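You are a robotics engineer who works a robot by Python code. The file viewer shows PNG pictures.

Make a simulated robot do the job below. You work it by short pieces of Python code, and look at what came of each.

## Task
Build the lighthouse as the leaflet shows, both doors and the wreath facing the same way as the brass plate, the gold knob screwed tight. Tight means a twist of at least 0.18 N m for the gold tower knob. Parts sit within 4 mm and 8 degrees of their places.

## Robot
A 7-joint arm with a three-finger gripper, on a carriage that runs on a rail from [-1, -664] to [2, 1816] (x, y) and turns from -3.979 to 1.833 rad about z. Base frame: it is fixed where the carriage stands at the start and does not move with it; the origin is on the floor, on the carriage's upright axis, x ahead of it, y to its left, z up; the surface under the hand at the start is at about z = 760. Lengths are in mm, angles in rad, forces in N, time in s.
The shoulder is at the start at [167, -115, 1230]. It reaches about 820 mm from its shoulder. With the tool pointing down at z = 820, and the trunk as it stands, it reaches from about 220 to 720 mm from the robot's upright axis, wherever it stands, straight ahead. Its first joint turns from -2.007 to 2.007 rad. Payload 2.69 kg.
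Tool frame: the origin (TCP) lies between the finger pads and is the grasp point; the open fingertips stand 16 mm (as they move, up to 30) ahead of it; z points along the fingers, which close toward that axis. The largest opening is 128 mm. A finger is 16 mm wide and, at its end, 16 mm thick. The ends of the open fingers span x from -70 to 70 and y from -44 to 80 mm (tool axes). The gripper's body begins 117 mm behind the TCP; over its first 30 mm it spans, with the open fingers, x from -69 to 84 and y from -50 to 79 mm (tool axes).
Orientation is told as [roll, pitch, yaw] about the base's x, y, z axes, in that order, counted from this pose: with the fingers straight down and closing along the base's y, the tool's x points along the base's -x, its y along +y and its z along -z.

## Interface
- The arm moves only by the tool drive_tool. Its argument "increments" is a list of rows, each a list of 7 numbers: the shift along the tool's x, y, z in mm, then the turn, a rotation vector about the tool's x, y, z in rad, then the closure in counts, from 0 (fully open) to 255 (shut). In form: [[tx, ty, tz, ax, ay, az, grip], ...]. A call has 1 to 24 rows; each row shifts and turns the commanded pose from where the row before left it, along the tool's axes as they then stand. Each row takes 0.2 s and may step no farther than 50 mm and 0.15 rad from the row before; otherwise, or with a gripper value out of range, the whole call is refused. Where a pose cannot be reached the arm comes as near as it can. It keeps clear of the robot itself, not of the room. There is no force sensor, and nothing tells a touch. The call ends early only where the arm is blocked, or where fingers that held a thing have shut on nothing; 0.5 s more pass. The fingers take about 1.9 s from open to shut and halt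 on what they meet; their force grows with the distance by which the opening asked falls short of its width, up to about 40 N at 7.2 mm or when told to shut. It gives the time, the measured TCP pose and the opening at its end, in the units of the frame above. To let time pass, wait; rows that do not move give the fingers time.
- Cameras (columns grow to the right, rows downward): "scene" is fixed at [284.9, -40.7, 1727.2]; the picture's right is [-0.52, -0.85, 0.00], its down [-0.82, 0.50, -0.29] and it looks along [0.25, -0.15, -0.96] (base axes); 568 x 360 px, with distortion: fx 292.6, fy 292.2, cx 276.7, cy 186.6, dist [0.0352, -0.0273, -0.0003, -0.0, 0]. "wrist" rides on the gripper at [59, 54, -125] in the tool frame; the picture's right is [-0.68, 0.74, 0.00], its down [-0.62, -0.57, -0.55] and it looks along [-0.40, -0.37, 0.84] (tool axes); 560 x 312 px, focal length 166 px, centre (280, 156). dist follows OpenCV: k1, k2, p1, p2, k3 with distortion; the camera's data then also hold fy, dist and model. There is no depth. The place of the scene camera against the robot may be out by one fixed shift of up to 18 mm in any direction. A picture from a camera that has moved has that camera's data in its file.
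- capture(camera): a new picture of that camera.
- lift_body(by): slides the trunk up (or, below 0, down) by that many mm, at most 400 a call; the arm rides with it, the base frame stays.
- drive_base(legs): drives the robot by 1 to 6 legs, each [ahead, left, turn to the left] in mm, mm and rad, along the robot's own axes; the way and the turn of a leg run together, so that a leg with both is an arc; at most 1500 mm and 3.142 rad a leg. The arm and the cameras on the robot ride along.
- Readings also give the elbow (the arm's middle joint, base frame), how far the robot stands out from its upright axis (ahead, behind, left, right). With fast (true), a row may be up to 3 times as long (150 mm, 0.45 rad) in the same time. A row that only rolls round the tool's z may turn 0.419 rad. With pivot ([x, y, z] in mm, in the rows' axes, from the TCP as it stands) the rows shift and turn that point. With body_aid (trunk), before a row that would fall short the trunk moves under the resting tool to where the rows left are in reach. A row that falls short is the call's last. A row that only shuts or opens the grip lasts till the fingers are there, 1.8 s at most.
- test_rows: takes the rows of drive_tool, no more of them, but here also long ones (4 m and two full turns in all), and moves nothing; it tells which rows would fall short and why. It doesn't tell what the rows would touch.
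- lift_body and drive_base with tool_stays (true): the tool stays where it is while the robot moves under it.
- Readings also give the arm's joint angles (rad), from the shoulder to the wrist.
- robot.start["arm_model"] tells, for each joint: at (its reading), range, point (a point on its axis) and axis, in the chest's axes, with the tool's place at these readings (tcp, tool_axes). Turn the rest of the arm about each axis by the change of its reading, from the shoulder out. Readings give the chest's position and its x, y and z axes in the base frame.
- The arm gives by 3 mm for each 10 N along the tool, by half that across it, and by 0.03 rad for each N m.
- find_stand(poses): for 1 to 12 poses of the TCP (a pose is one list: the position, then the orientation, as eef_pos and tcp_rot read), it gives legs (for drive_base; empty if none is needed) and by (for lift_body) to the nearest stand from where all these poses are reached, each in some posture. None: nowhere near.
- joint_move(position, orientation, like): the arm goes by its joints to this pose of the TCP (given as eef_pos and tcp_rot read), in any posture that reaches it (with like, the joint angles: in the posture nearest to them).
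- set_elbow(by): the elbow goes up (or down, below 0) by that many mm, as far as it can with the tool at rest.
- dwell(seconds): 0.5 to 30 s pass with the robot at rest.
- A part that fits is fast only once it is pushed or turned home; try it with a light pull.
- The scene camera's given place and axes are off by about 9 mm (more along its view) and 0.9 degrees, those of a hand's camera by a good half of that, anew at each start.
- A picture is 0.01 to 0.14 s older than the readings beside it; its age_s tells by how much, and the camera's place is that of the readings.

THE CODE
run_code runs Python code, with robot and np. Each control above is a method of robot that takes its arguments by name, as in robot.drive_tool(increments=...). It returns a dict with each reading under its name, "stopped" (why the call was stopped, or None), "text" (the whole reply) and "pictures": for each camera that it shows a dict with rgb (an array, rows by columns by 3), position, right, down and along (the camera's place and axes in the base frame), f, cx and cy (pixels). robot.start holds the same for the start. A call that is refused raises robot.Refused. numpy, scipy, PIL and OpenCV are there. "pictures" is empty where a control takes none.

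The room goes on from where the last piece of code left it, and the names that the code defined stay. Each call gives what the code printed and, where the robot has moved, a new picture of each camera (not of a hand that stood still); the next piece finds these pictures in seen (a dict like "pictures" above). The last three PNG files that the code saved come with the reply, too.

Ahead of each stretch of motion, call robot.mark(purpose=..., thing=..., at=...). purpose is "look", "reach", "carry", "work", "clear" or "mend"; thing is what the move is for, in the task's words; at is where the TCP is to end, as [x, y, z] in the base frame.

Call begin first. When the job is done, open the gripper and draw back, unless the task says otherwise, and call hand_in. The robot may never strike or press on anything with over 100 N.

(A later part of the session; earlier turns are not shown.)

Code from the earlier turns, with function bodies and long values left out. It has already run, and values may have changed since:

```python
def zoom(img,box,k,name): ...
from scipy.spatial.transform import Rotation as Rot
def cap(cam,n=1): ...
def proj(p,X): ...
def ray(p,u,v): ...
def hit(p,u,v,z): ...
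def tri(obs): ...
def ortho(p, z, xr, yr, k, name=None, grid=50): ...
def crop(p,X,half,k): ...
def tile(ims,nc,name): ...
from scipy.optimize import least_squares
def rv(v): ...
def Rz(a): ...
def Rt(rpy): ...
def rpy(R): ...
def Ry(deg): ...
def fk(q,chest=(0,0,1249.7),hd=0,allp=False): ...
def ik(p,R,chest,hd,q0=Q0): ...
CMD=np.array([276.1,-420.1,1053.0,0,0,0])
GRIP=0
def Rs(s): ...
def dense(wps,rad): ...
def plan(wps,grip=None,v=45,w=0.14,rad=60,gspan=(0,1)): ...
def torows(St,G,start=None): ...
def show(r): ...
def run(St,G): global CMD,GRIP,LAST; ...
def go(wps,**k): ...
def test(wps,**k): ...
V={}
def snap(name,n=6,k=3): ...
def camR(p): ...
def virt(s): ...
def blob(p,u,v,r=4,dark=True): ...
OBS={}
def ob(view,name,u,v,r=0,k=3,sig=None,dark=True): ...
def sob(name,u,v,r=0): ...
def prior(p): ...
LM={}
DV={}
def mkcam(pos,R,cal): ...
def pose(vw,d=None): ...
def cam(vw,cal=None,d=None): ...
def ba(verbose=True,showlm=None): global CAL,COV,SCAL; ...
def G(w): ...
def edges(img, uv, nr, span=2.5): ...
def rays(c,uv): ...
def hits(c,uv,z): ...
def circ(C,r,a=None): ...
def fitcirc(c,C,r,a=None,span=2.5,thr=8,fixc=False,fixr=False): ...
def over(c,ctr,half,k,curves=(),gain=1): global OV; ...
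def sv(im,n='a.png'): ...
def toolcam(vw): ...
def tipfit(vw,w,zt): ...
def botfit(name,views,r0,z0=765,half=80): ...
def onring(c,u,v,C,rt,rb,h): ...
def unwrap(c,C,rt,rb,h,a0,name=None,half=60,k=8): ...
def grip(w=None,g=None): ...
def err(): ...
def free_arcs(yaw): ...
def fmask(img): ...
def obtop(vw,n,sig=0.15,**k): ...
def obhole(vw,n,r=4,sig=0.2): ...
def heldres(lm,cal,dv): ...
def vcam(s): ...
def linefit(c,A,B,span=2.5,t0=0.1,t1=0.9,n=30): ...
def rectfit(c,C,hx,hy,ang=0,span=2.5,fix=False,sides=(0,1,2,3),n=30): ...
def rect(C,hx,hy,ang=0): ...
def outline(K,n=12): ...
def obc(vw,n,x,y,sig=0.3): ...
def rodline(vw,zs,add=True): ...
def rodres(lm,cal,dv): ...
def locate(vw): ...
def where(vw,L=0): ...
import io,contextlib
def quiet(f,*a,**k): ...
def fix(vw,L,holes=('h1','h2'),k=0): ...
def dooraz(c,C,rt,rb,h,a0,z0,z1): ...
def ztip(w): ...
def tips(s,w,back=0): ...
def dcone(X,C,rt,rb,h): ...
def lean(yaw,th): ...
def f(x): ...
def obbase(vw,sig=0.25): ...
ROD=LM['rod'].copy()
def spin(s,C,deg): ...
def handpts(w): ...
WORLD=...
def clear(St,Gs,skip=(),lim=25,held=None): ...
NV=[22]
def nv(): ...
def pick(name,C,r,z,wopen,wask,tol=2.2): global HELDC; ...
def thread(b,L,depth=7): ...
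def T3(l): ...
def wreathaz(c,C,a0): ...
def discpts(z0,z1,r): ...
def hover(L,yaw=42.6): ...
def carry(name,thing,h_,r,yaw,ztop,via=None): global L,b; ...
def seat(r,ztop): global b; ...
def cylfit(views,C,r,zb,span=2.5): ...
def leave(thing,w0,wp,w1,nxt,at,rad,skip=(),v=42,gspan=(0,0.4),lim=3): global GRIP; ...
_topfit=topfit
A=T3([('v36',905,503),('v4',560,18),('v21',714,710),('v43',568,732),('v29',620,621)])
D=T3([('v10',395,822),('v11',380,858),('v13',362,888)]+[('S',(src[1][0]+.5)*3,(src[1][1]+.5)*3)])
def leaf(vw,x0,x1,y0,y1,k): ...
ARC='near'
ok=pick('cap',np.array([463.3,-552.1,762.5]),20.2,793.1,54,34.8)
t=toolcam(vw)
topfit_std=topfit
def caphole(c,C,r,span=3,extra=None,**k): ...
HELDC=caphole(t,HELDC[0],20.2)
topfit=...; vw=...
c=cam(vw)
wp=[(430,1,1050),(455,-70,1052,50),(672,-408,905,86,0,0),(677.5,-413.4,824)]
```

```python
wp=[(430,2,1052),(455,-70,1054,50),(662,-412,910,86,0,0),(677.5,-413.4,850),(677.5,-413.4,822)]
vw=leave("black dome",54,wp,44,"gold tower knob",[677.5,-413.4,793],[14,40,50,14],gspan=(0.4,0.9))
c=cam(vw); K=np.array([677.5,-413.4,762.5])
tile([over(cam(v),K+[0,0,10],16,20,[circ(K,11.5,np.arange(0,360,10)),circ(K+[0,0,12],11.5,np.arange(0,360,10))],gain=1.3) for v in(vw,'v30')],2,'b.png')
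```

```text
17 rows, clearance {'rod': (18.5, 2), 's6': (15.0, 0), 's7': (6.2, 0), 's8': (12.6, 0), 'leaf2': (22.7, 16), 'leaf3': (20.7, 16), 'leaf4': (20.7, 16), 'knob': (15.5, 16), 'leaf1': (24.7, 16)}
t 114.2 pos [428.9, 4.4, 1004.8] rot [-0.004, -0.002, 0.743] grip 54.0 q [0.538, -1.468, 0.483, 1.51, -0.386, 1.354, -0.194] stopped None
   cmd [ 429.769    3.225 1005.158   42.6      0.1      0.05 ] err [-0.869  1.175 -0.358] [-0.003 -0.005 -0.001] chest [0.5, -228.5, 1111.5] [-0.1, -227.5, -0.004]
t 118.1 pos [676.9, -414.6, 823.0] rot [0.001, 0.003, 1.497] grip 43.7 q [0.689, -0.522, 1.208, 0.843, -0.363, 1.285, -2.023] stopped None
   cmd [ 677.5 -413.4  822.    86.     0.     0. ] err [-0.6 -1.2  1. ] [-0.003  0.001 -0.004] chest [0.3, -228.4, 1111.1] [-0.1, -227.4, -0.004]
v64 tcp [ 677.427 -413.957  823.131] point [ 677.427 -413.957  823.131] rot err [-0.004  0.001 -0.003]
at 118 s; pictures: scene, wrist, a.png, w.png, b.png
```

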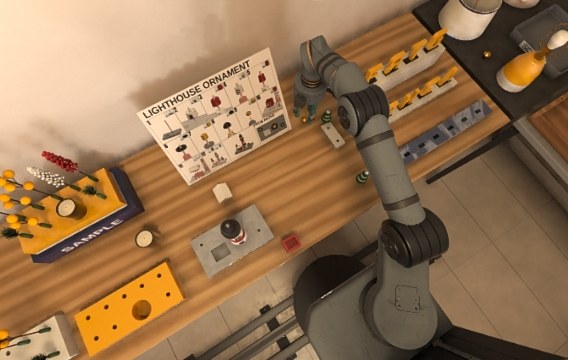

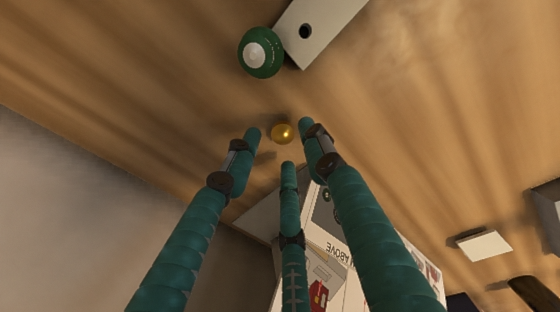

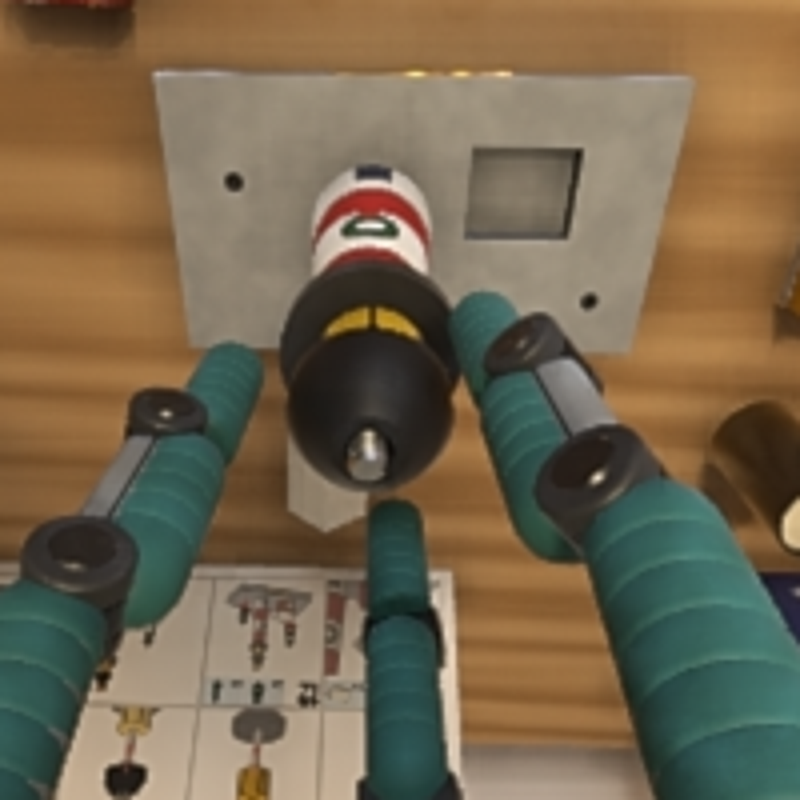

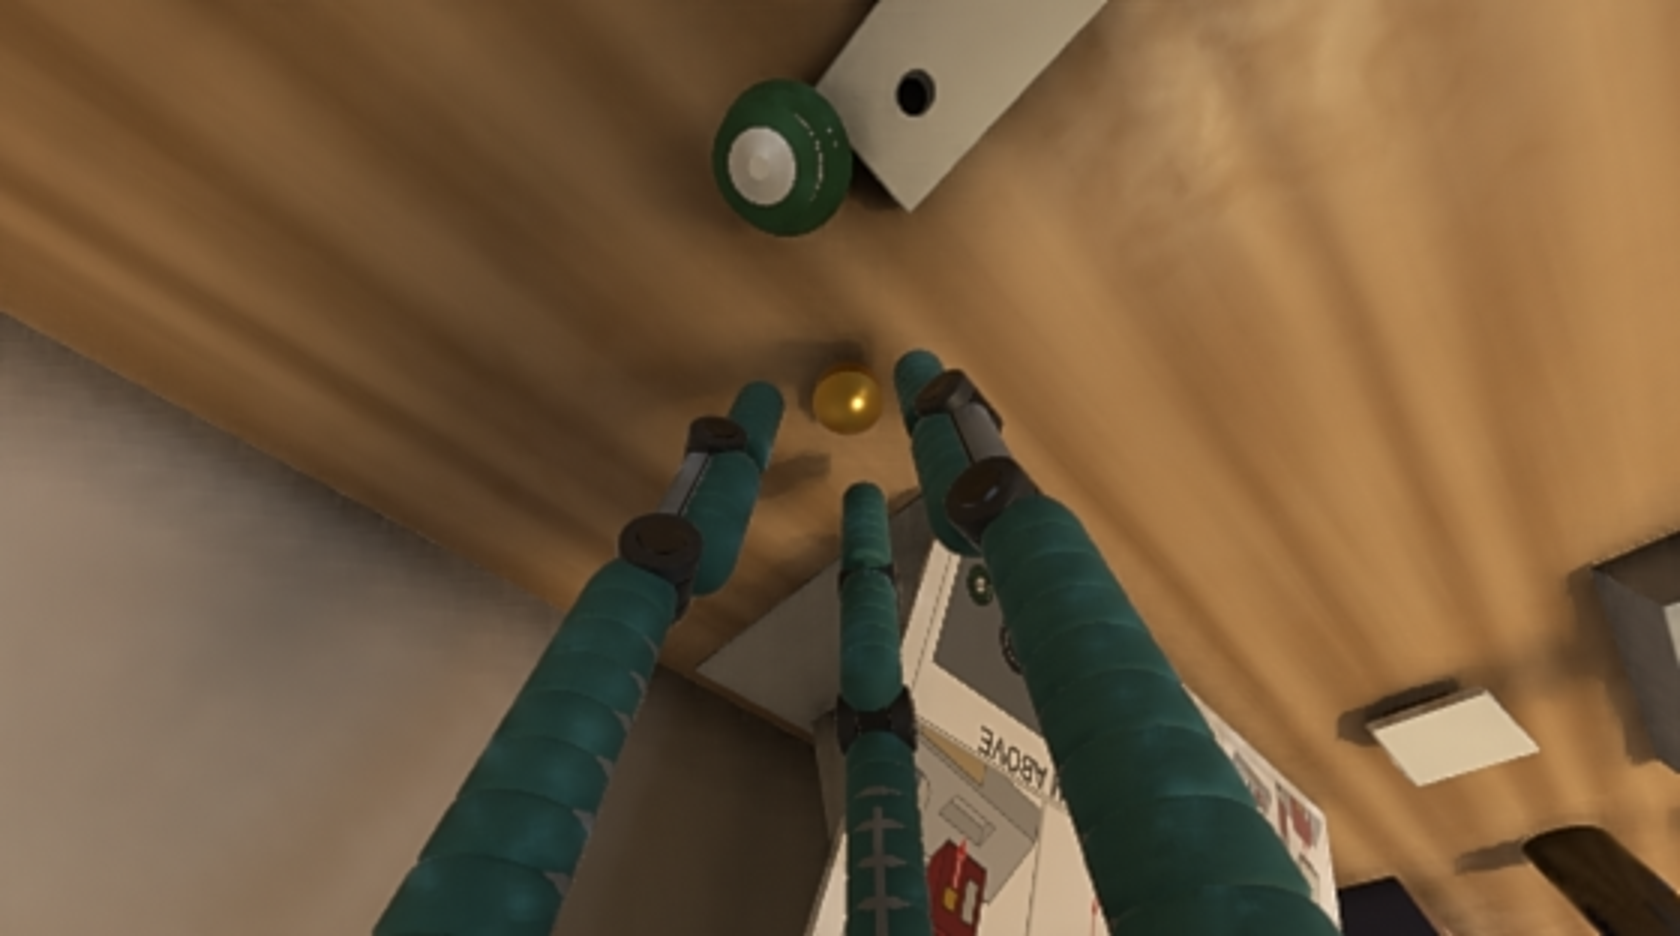

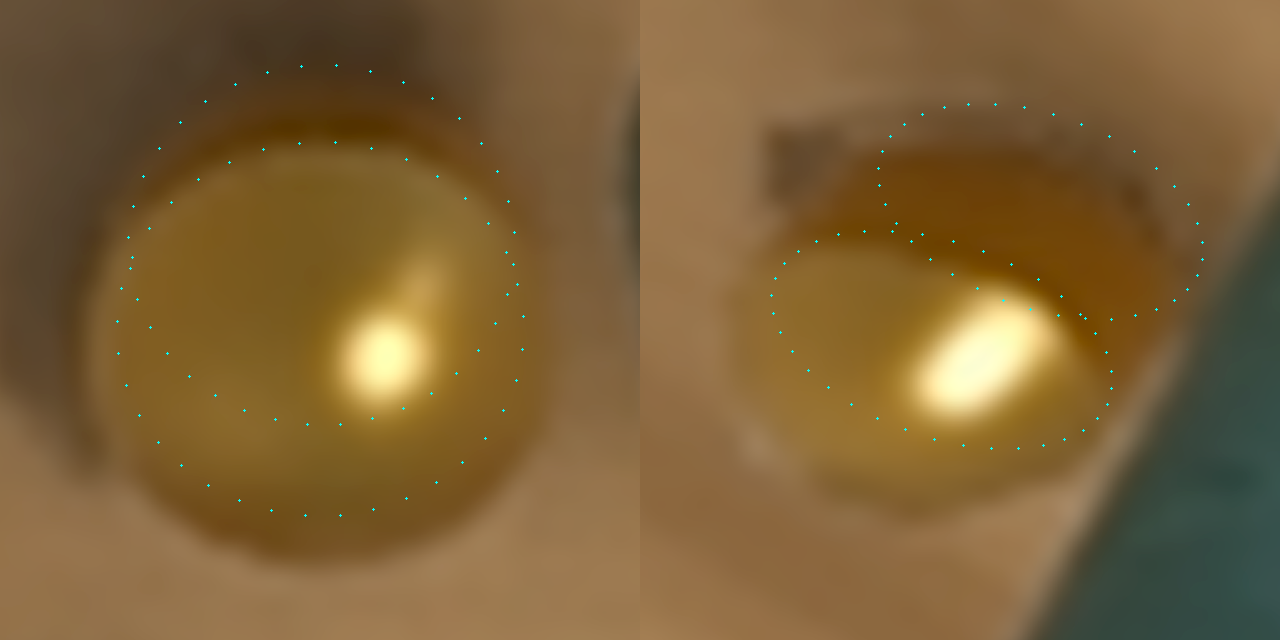

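```python
K=np.array([678.5,-412.7,762.5]); a=np.arange(0,360,15)
cur=[circ(K,10,a),circ(K+[0,0,12],13,a),circ(K+[0,0,21],4,a)]
tile([leaf('v4',260,320,95,155,8)[:480,:480],leaf('v4',260,320,125,185,8)[:480,:480]]+[over(cam(v),K+[0,0,10],12 if v!=vw else 15,20 if v!=vw else 16,cur,gain=1.3) for v in(vw,'v30','v50','v36')],3,'b.png')
```

```text
at 118 s; pictures: b.png
```

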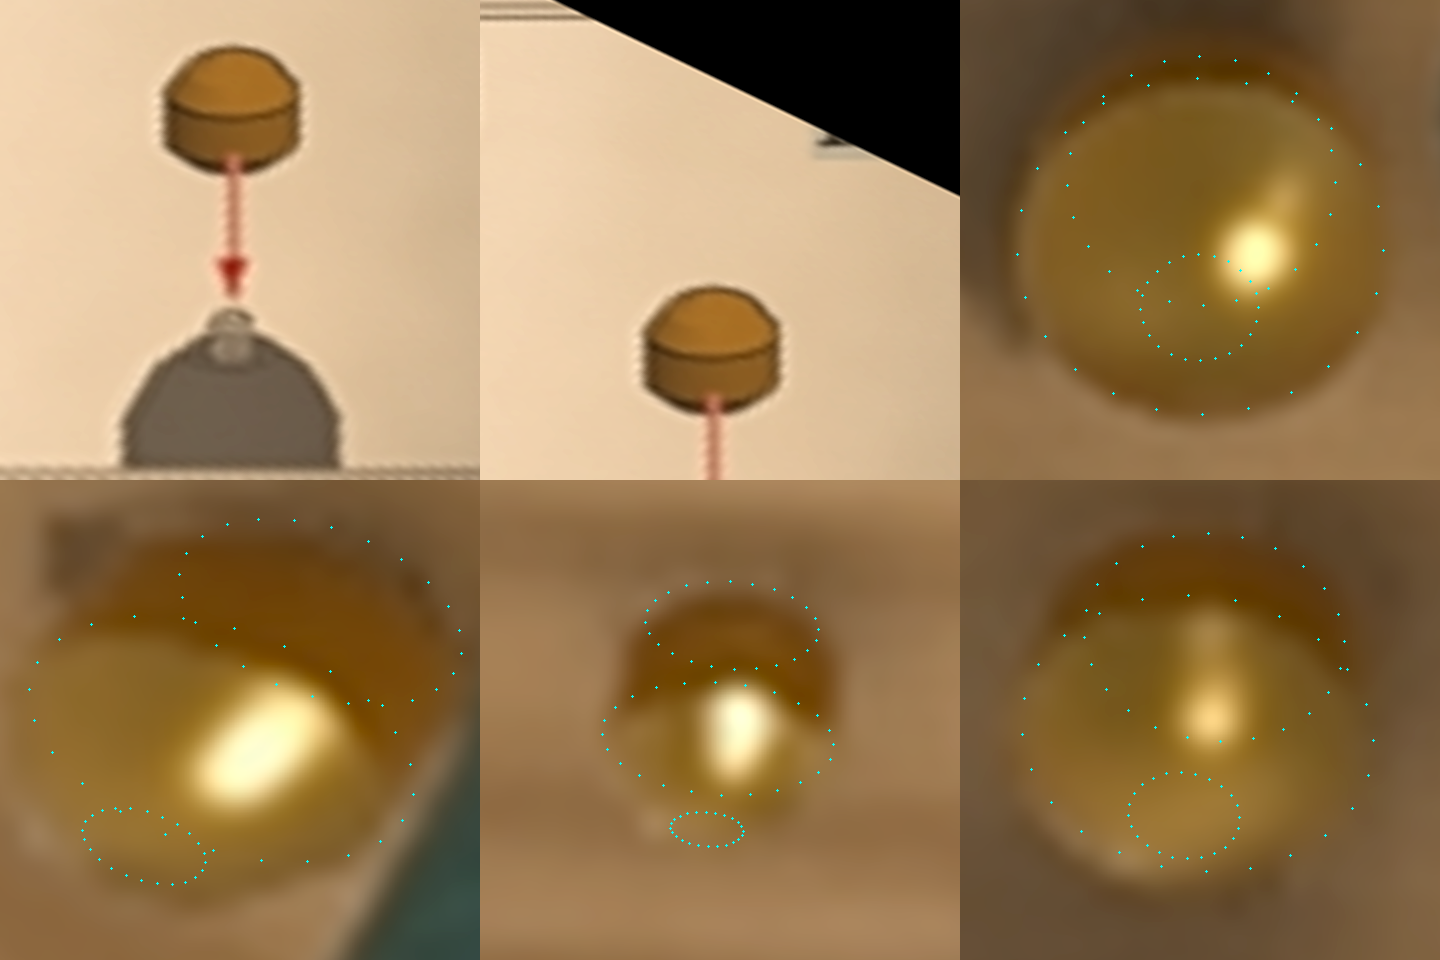

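```python
go([(678.4,-412.6,792.6)],grip=G(37),v=12)
vw=nv(); fix(vw,0,(),k=3); c=cam(vw)
def knobfit(c,C):
    az=np.degrees(np.arctan2(*(c['position']-np.array(C,float))[1::-1]))
    return _topfit(c,C,13,2.5,az+np.arange(-60,61,3.),fixr=True,thr=4)
C,r,n,e=knobfit(c,K+[0,0,13]); print(C,r,n,e)
ims=[over(c,K+[0,0,10],20,16,[circ(C,13,a)],gain=1.3)]
if np.linalg.norm((C-pose(vw)[0])[:2])<2.2 and e<0.3 and np.abs(err()).max()<3:
    grip(23.5); vw=nv(); fix(vw,0,(),k=3); t=toolcam(vw); L=pose(vw)[0][2]-762.5; HK=knobfit(t,[0,0,L-13]); print(HK,L)
    ims.append(over(t,[0,0,L-10],20,16,[circ(HK[0],13,a)],gain=1.3)); VK=vw
tile(ims,2,'b.png')
```

```text
t 119.6 pos [679.3, -412.3, 792.1] rot [0.003, 0.003, 1.497] grip 37.8 q [0.677, -0.51, 1.276, 0.822, -0.344, 1.229, -2.005] stopped None
   cmd [ 678.4 -412.6  792.6   86.     0.     0. ] err [ 0.9  0.3 -0.5] [-0.003  0.003 -0.004] chest [0.5, -228.4, 1111.1] [-0.1, -227.5, -0.004]
v65 tcp [ 678.828 -412.608  792.859] point [ 678.828 -412.608  792.859] rot err [-0.004  0.003 -0.002]
[ 678.418 -411.387  775.5  ] 13.0 40 0.12
t 120.4 pos [679.2, -412.3, 792.2] rot [0.003, 0.003, 1.497] grip 25.5 q [0.677, -0.51, 1.274, 0.822, -0.344, 1.229, -2.005] stopped None
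   cmd [ 678.4 -412.6  792.6   86.     0.     0. ] err [ 0.8  0.3 -0.4] [-0.003  0.003 -0.004] chest [0.5, -228.5, 1111.1] [-0.1, -227.5, -0.004]
v66 tcp [ 678.966 -412.675  793.261] point [ 678.966 -412.675  793.261] rot err [-0.004  0.002 -0.002]
(array([-0.616, -0.412, 17.761]), np.float64(13.0), 39, np.float64(0.12)) 30.760634734333053
at 120 s; pictures: scene, wrist, w.png, b.png
```

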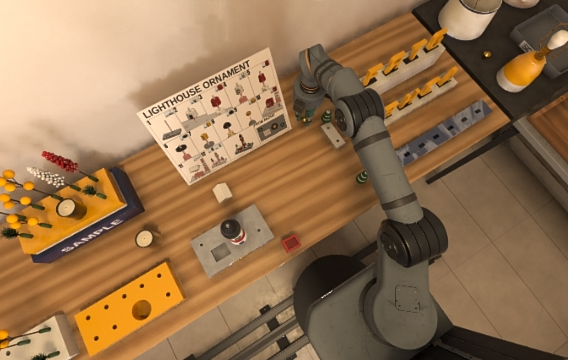

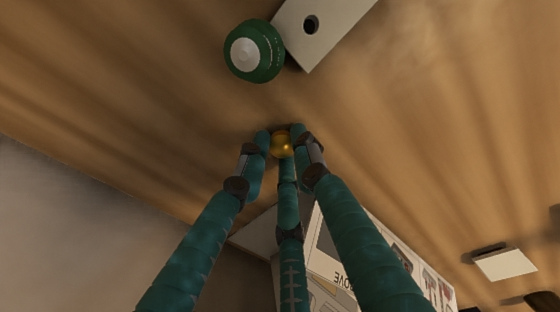

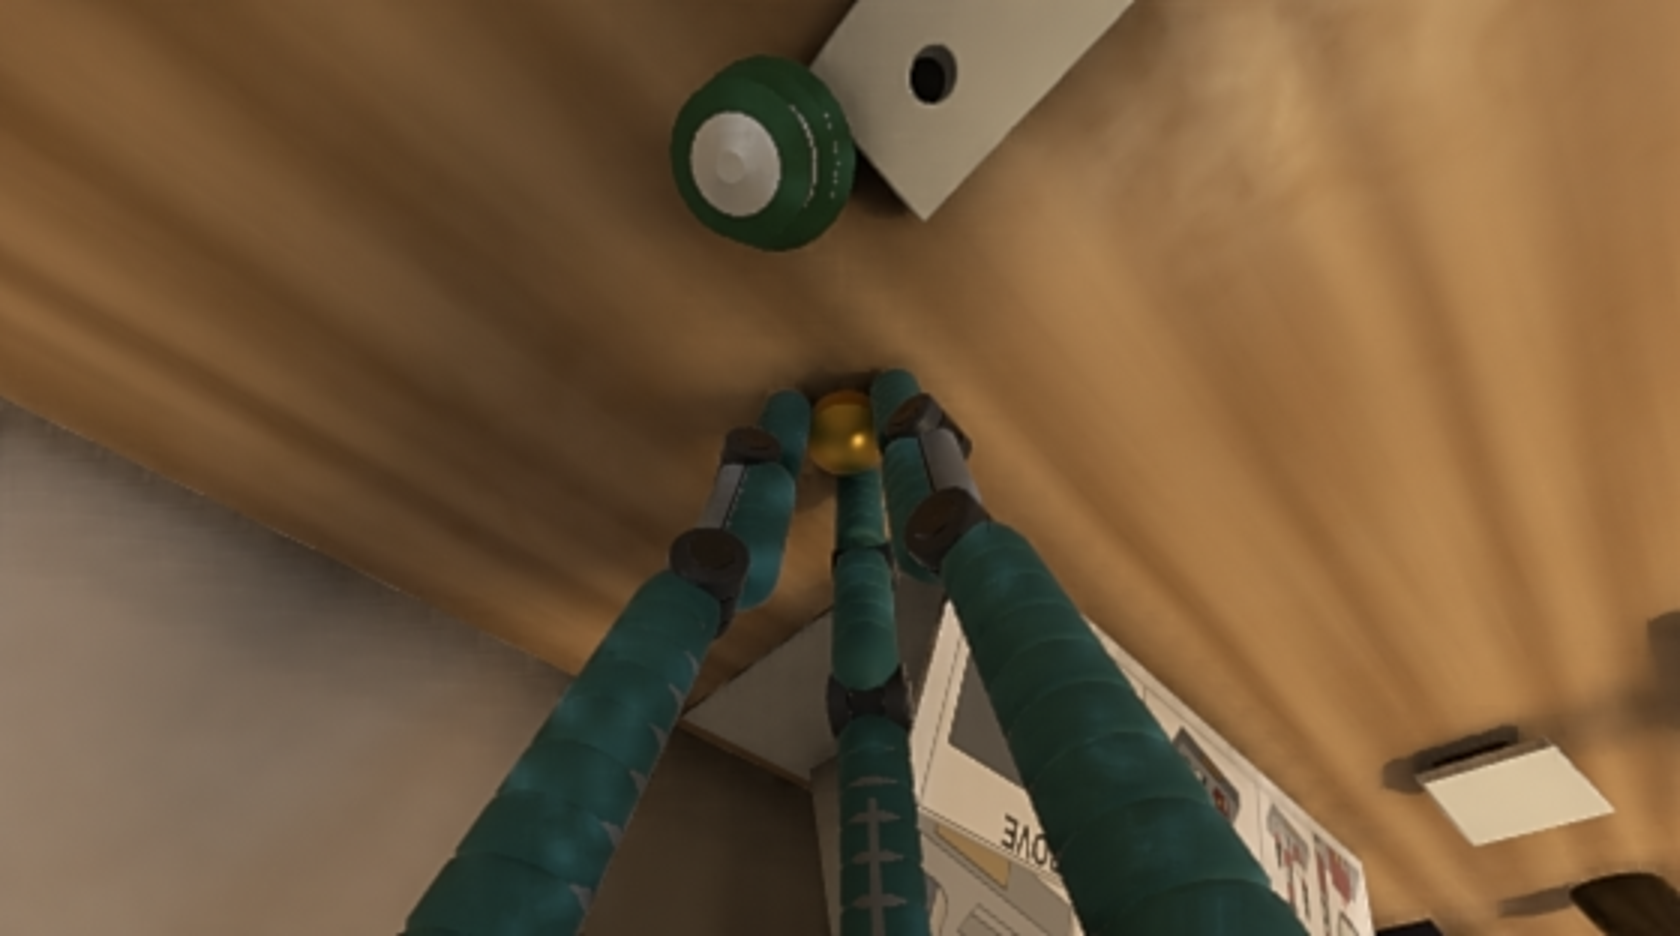

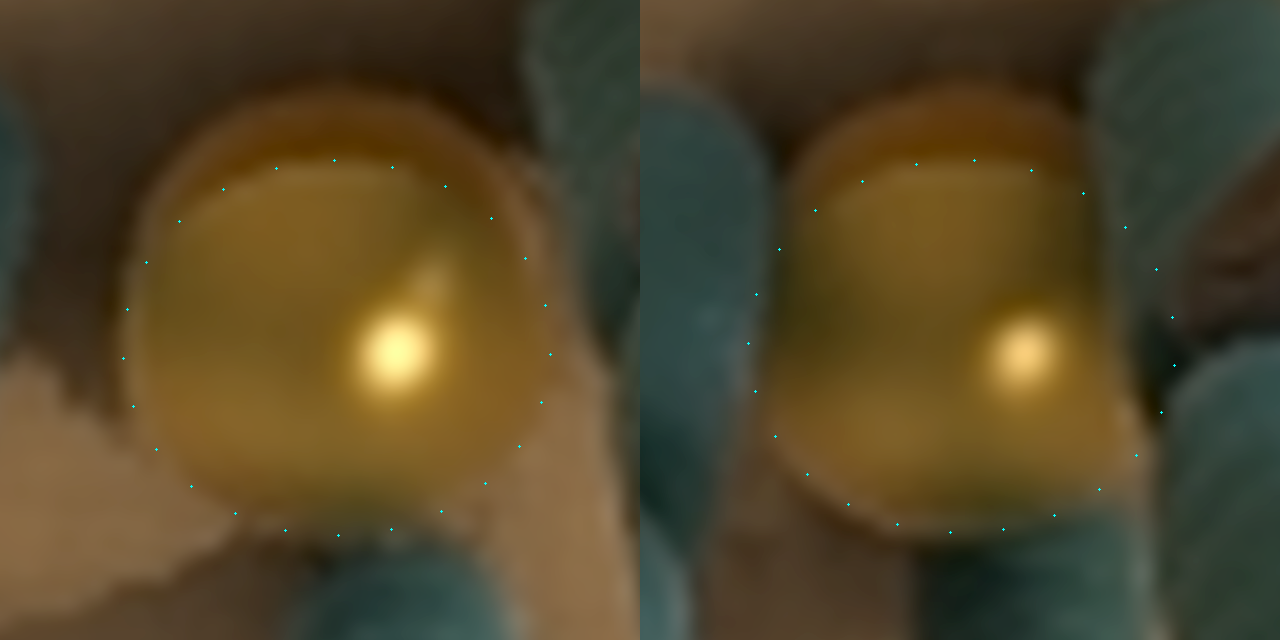

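```python
def basefix(vw):
    # pose of one view from the base's edges and holes, with the readings as prior
    DV[vw]=np.zeros(6); K4=np.array([LM[n] for n in('cFL','cNL','cNR','cFR')]); pts=[]
    for n in('h1','h2'):
        u,v=proj(cam(vw),LM[n])
        if 8<u<552 and 8<v<304 and not fmask(V[vw]['rgb'])[int(v)-5:int(v)+6,int(u)-5:int(u)+6].any():
            s=io.StringIO()
            with contextlib.redirect_stdout(s): obhole(vw,n)
            o=OBS.pop((vw,n)); rad=float(s.getvalue().split()[-1])
            if 3.6<rad<5.3 and np.hypot(o[0]-u,o[1]-v)<2.5: pts.append((LM[n],o[:2]))
    for it in range(2):
        c=cam(vw); E=[linefit(c,K4[i],K4[(i+1)%4],2.5 if it==0 else 1.5,0.04,0.96) for i in range(4)]
        def f(d):
            c=cam(vw,None,d); r=[d[:3]/.35,d[3:]/.0008]
            for i,e in enumerate(E):
                if len(e):
                    p,q=proj(c,K4[[i,(i+1)%4]]); t=(q-p)/np.linalg.norm(q-p); z=((e-p)@[t[1],-t[0]])/0.3; r.append(np.sign(z)*np.sqrt(np.log1p(z*z))*0.45)
            return np.concatenate(r+[(proj(c,X)-o)/0.2 for X,o in pts])
        s=least_squares(f,DV[vw],x_scale=[1,1,1,.002,.002,.002]); DV[vw]=s.x
    return len(pts),[len(e) for e in E],round(s.cost,1)
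def fix2(L=0,k=3):
    vw=nv(); snap(vw,k=k); print('  fit',basefix(vw)); return vw,where(vw,L)
L=30.6; WORLD.pop('knob')
h=(ROD[0],ROD[1]-1.0,ROD[2]+L+6,175,0.1,0.1)
pl=plan([(672,-412,880,88,0,0),(480,-75,1068,165),(h[0],h[1],1068,*h[3:]),h],rad=[45,60,12],v=44)
assert clear(*pl,held=discpts(8,L,13))>4
robot.mark(purpose="carry",thing="gold tower knob",at=[430,4,1036])
run(*pl); vw,b=fix2(L); print(ROD-b,knobfit(toolcam(vw),HK[0]))
```

```text
16 rows, clearance {'leaf2': (24.2, 0), 'rod': (5.9, 15), 's8': (14.1, 15), 's7': (22.6, 15)}
t 124.1 pos [429.5, 3.9, 1043.1] rot [0.002, 0.001, 3.046] grip 25.5 q [0.49, -1.415, 0.428, 1.436, -0.445, 1.52, -2.566] stopped None
   cmd [ 429.923    2.813 1043.236  175.       0.1      0.1  ] err [-0.423  1.087 -0.136] [-0.004 -0.003 -0.008] chest [0.4, -228.3, 1111.2] [-0.1, -227.4, -0.004]
  fit (2, [26, 24, 30, 30], np.float64(10.4))
v67 tcp [ 429.933    3.805 1043.237] point [ 429.918    3.756 1012.637] rot err [-0.002  0.001 -0.009]
[ 0.005  0.057 -6.001] (array([-0.785, -0.329, 17.761]), np.float64(13.0), 31, np.float64(0.11))
at 124 s; pictures: scene, wrist, w.png
```

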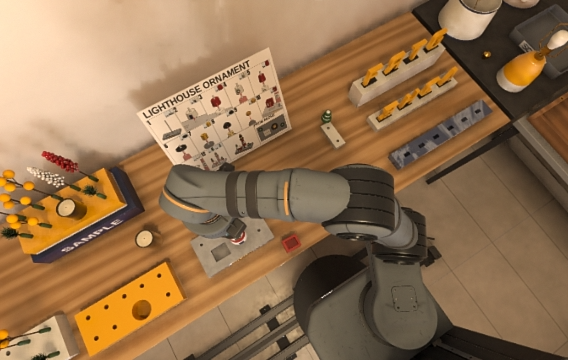

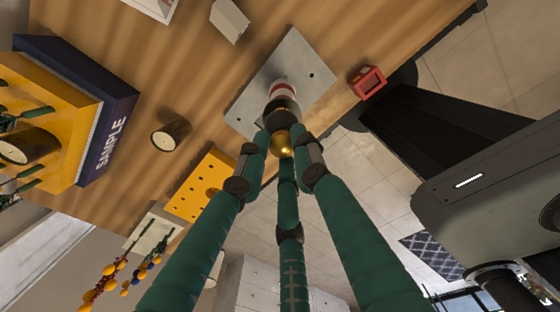

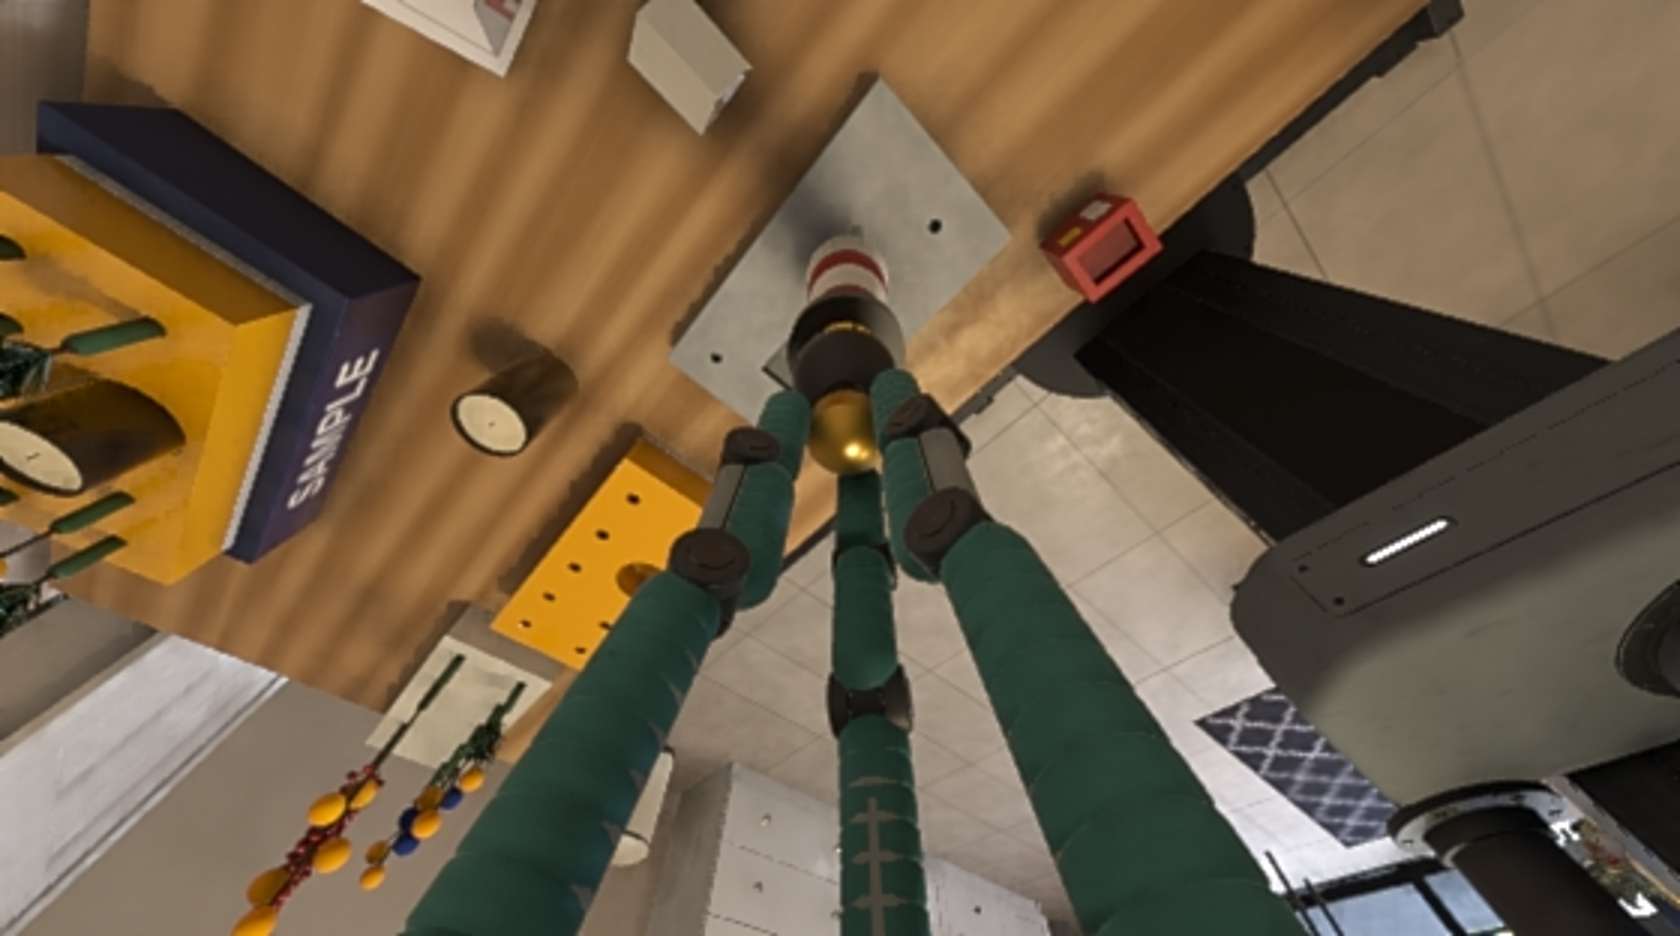

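```python
KL=[]
def kstat(k=0):
    vw,b=fix2(L,k=k); t=toolcam(vw); H=knobfit(t,HK[0]); p,R=pose(vw)
    ye=Rot.from_matrix(R@Rs(CMD).T).as_rotvec()[2]; e0=Rot.from_matrix(V[vw]['prior'][1]@Rs(CMD).T).as_rotvec()[2]
    dd=(H[0]-[-0.7,-0.37,0])[:2]; up=-(dd@[.738,.675])*142.5/79
    print('  yaw',CMD[3].round(1),'cmdz',CMD[2].round(2),'z err %.2f'%(p[2]-CMD[2]),'knob up in hand %.2f'%up,'side %.2f'%(dd@[-.675,.738]),'knob foot %.2f'%(b[2]+up),'yaw lag mrad %.1f (readings %.1f)'%(ye*1e3,e0*1e3),H[2:])
    return vw
go([(429.9,2.8,1034.2)],v=4)
vw=kstat()
```

```text
t 125.3 pos [429.8, 4.4, 1035.4] rot [0.002, -0.001, 3.054] grip 25.5 q [0.503, -1.428, 0.438, 1.456, -0.429, 1.484, -2.56] stopped None
   cmd [ 429.9    2.8 1034.2  175.     0.1    0.1] err [-0.1  1.6  1.2] [-0.004 -0.001 -0.   ] chest [0.6, -228.2, 1111.2] [-0.1, -227.4, -0.004]
  fit (2, [22, 23, 30, 30], np.float64(6.5))
v68 tcp [ 430.197    3.748 1035.166] point [ 430.165    3.702 1004.566] rot err [-0.001  0.001  0.   ]
  yaw 175.0 cmdz 1034.2 z err 0.97 knob up in hand -0.22 side -0.21 knob foot 1004.35 yaw lag mrad 0.2 (readings 0.1) (34, np.float64(0.1))
at 125 s; pictures: scene, wrist
```

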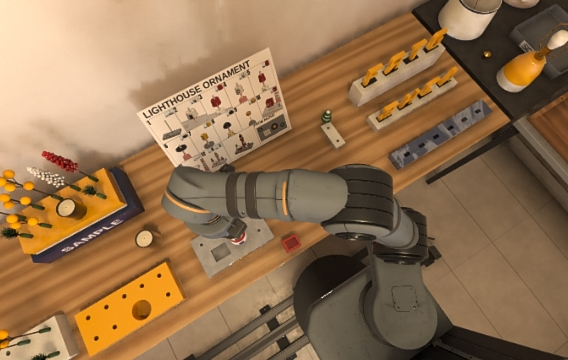

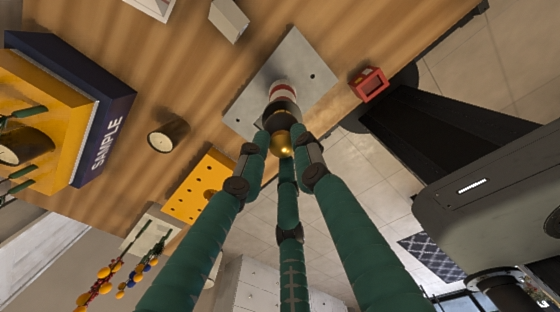

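```python
def rollplan(start,yaw,w=0.4,ease=True):
    Lr=abs(np.radians(yaw-start[3]))/w; n=1
    while True:
        k=np.arange(n); sp=np.minimum(1,np.minimum((k+1)/2 if ease else 1,(n-k)/2.))
        if sp.sum()>=Lr: break
        n+=1
    St=np.tile(start,(n,1)).astype(float); St[:,3]=start[3]+(yaw-start[3])*np.cumsum(sp)/sp.sum(); return St
_torows=torows
def torows(St,G_,start=None): return [[0.0 if abs(a)<1e-9 else a for a in r[:6]]+[r[6]] for r in _torows(St,G_,start)]
def screw(yaw,dz=0,dxy=(0,0),w=0.32):
    St=np.zeros((0,6)); s=CMD.copy()
    if dz or any(dxy): s=s+[dxy[0],dxy[1],dz,-8,0,0]; St=s[None]
    St=np.vstack([St,rollplan(s,yaw,w,ease=len(St)==0)]); return run(St,np.full(len(St),GRIP))
robot.mark(purpose="work",thing="gold tower knob",at=[430,4,1030])
screw(42.6,dz=-1.5,w=0.25)
vw=kstat(3)
```

```text
t 127.9 pos [428.7, 4.0, 1034.1] rot [-0.004, -0.003, 0.737] grip 25.5 q [0.546, -1.477, 0.463, 1.407, -0.445, 1.511, -0.248] stopped None
   cmd [ 429.9    2.8 1032.7   42.6    0.1    0.1] err [-1.2  1.2  1.4] [-0.003 -0.007 -0.007] chest [-0.0, -228.0, 1106.6] [-0.1, -227.5, -0.004]
  fit (2, [30, 30, 30, 20], np.float64(4.9))
v69 tcp [ 429.62     3.811 1033.737] point [ 429.737    3.722 1003.138] rot err [-0.003 -0.004 -0.006]
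  yaw 42.6 cmdz 1032.7 z err 1.04 knob up in hand 0.39 side -0.08 knob foot 1003.53 yaw lag mrad -6.1 (readings -6.1) (27, np.float64(0.1))
at 128 s; pictures: scene, wrist, w.png
```

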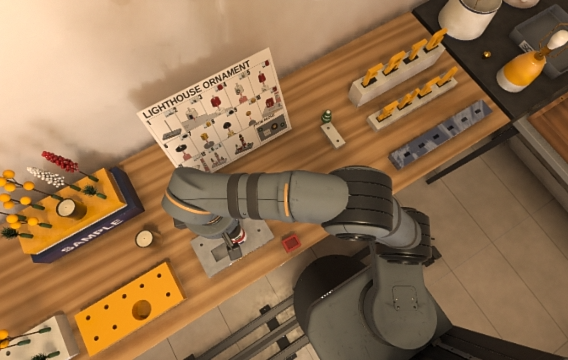

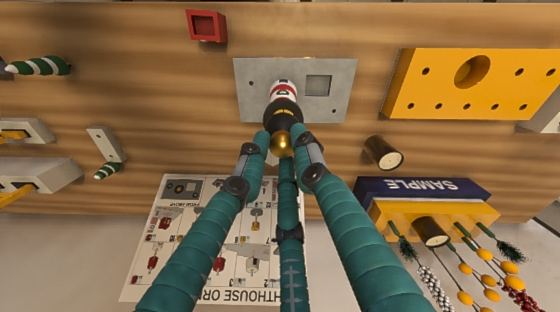

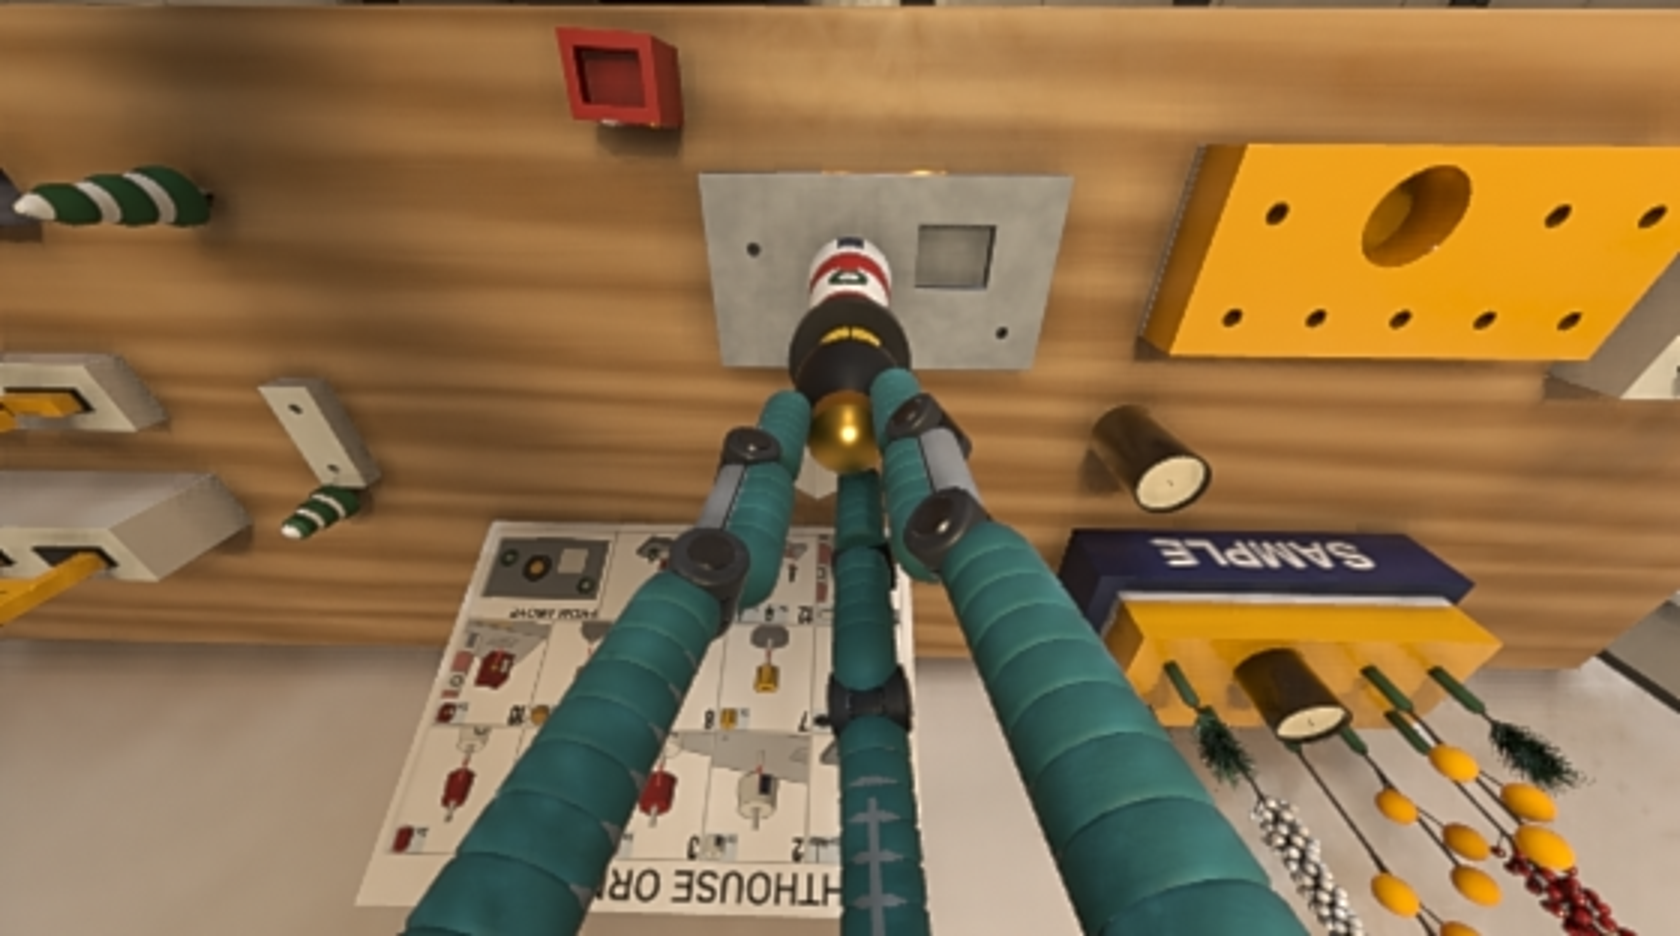

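```python
screw(-128,dz=-1.5,w=0.3)
vw=kstat(3)
```

```text
t 130.4 pos [429.1, 3.9, 1033.0] rot [0.003, 0.003, -2.239] grip 25.5 q [0.778, -1.707, 0.607, 1.166, -0.492, 1.632, 2.679] stopped None
   cmd [ 429.9    2.8 1031.2 -128.     0.1    0.1] err [-0.8  1.1  1.8] [-0.001 -0.006 -0.005] chest [-0.5, -228.3, 1109.3] [-0.1, -227.5, -0.004]
  fit (2, [30, 19, 30, 30], np.float64(4.2))
v70 tcp [ 429.726    3.784 1032.429] point [ 429.865    3.834 1001.83 ] rot err [ 0.002 -0.005 -0.006]
  yaw -128.0 cmdz 1031.2 z err 1.23 knob up in hand 0.17 side -0.33 knob foot 1002.00 yaw lag mrad -5.7 (readings -5.8) (41, np.float64(0.13))
at 130 s; pictures: scene, wrist, w.png
```

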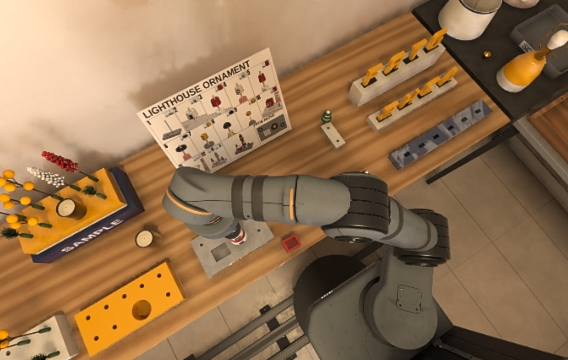

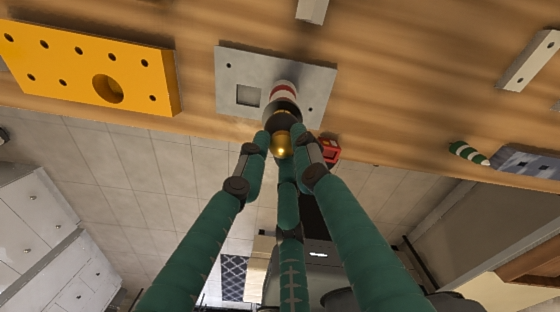

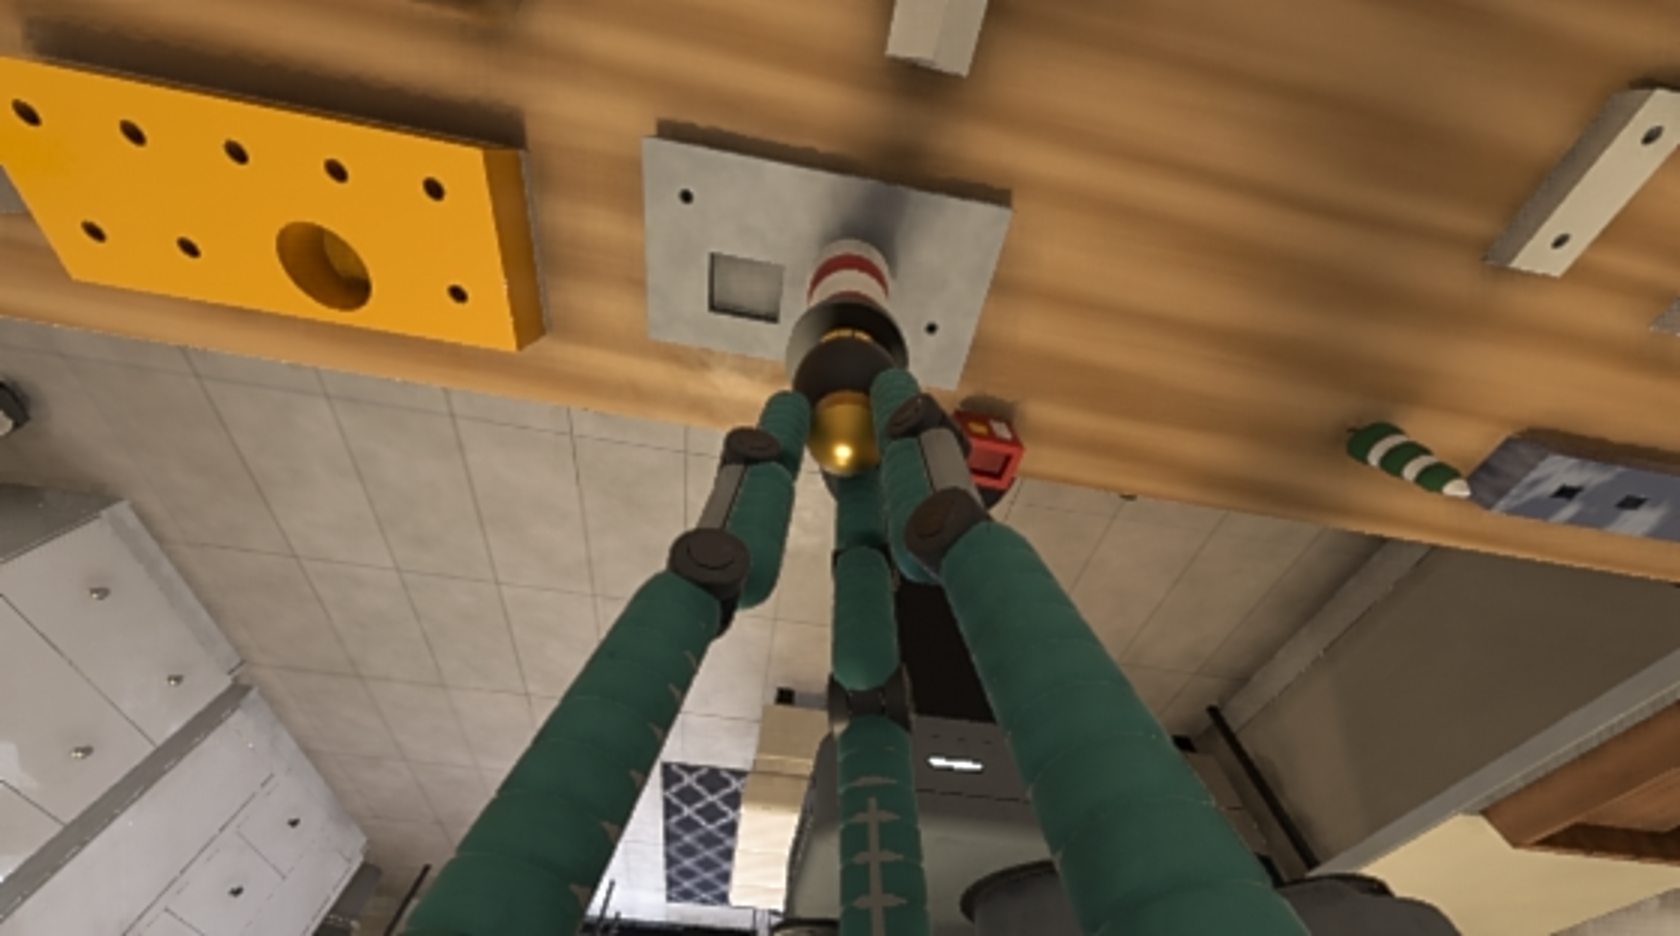

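```python
def rewind(yaw):
    grip(37); St=rollplan(CMD,yaw,0.41); run(St,np.full(len(St),GRIP))
def knobworld(vw):
    c=cam(vw); C,r,n,e=knobfit(c,[*ROD[:2],pose(vw)[0][2]-17.7]); d=(C-c['position']); hd=np.linalg.norm(d[:2]); u=d[:2]/hd
    off=(C-ROD)[:2]@u-0.77; z=C[2]+off*(-d[2])/(hd-13)-13
    print('  knob foot by the picture %.2f'%z,'side %.2f'%((C-ROD)[:2]@[-u[1],u[0]]),n,e); return z
knobworld('v68');knobworld('v69');knobworld('v70')
rewind(178); vw=kstat(3); knobworld(vw)
```

```text
knob foot by the picture 1003.65 side -0.17 34 0.11
  knob foot by the picture 1002.85 side 0.13 27 0.11
  knob foot by the picture 1002.13 side -0.14 41 0.12
t 130.9 pos [429.3, 3.6, 1031.6] rot [0.003, 0.004, -2.242] grip 37.1 q [0.784, -1.712, 0.611, 1.168, -0.489, 1.625, 2.684] stopped None
   cmd [ 429.9    2.8 1031.2 -128.     0.1    0.1] err [-0.6  0.8  0.4] [-0.    -0.007 -0.008] chest [-0.3, -228.2, 1109.2] [-0.1, -227.4, -0.004]
t 134.3 pos [430.1, 2.7, 1030.8] rot [0.001, -0.004, 3.108] grip 37.1 q [0.48, -1.4, 0.429, 1.482, -0.417, 1.461, -2.611] stopped None
   cmd [ 429.9    2.8 1031.2  178.     0.1    0.1] err [ 0.2 -0.1 -0.4] [-0.003  0.002  0.001] chest [-0.4, -228.2, 1109.2] [-0.1, -227.4, -0.004]
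  fit (2, [24, 26, 30, 30], np.float64(5.9))
v71 tcp [ 430.075    3.502 1031.159] point [ 429.941    3.539 1000.56 ] rot err [0.001 0.004 0.001]
  yaw 178.0 cmdz 1031.2 z err -0.04 knob up in hand 1.61 side -0.04 knob foot 1002.17 yaw lag mrad 1.3 (readings 1.4) (40, np.float64(0.1))
  knob foot by the picture 1001.70 side 0.29 40 0.1
at 134 s; pictures: scene, wrist, w.png
```

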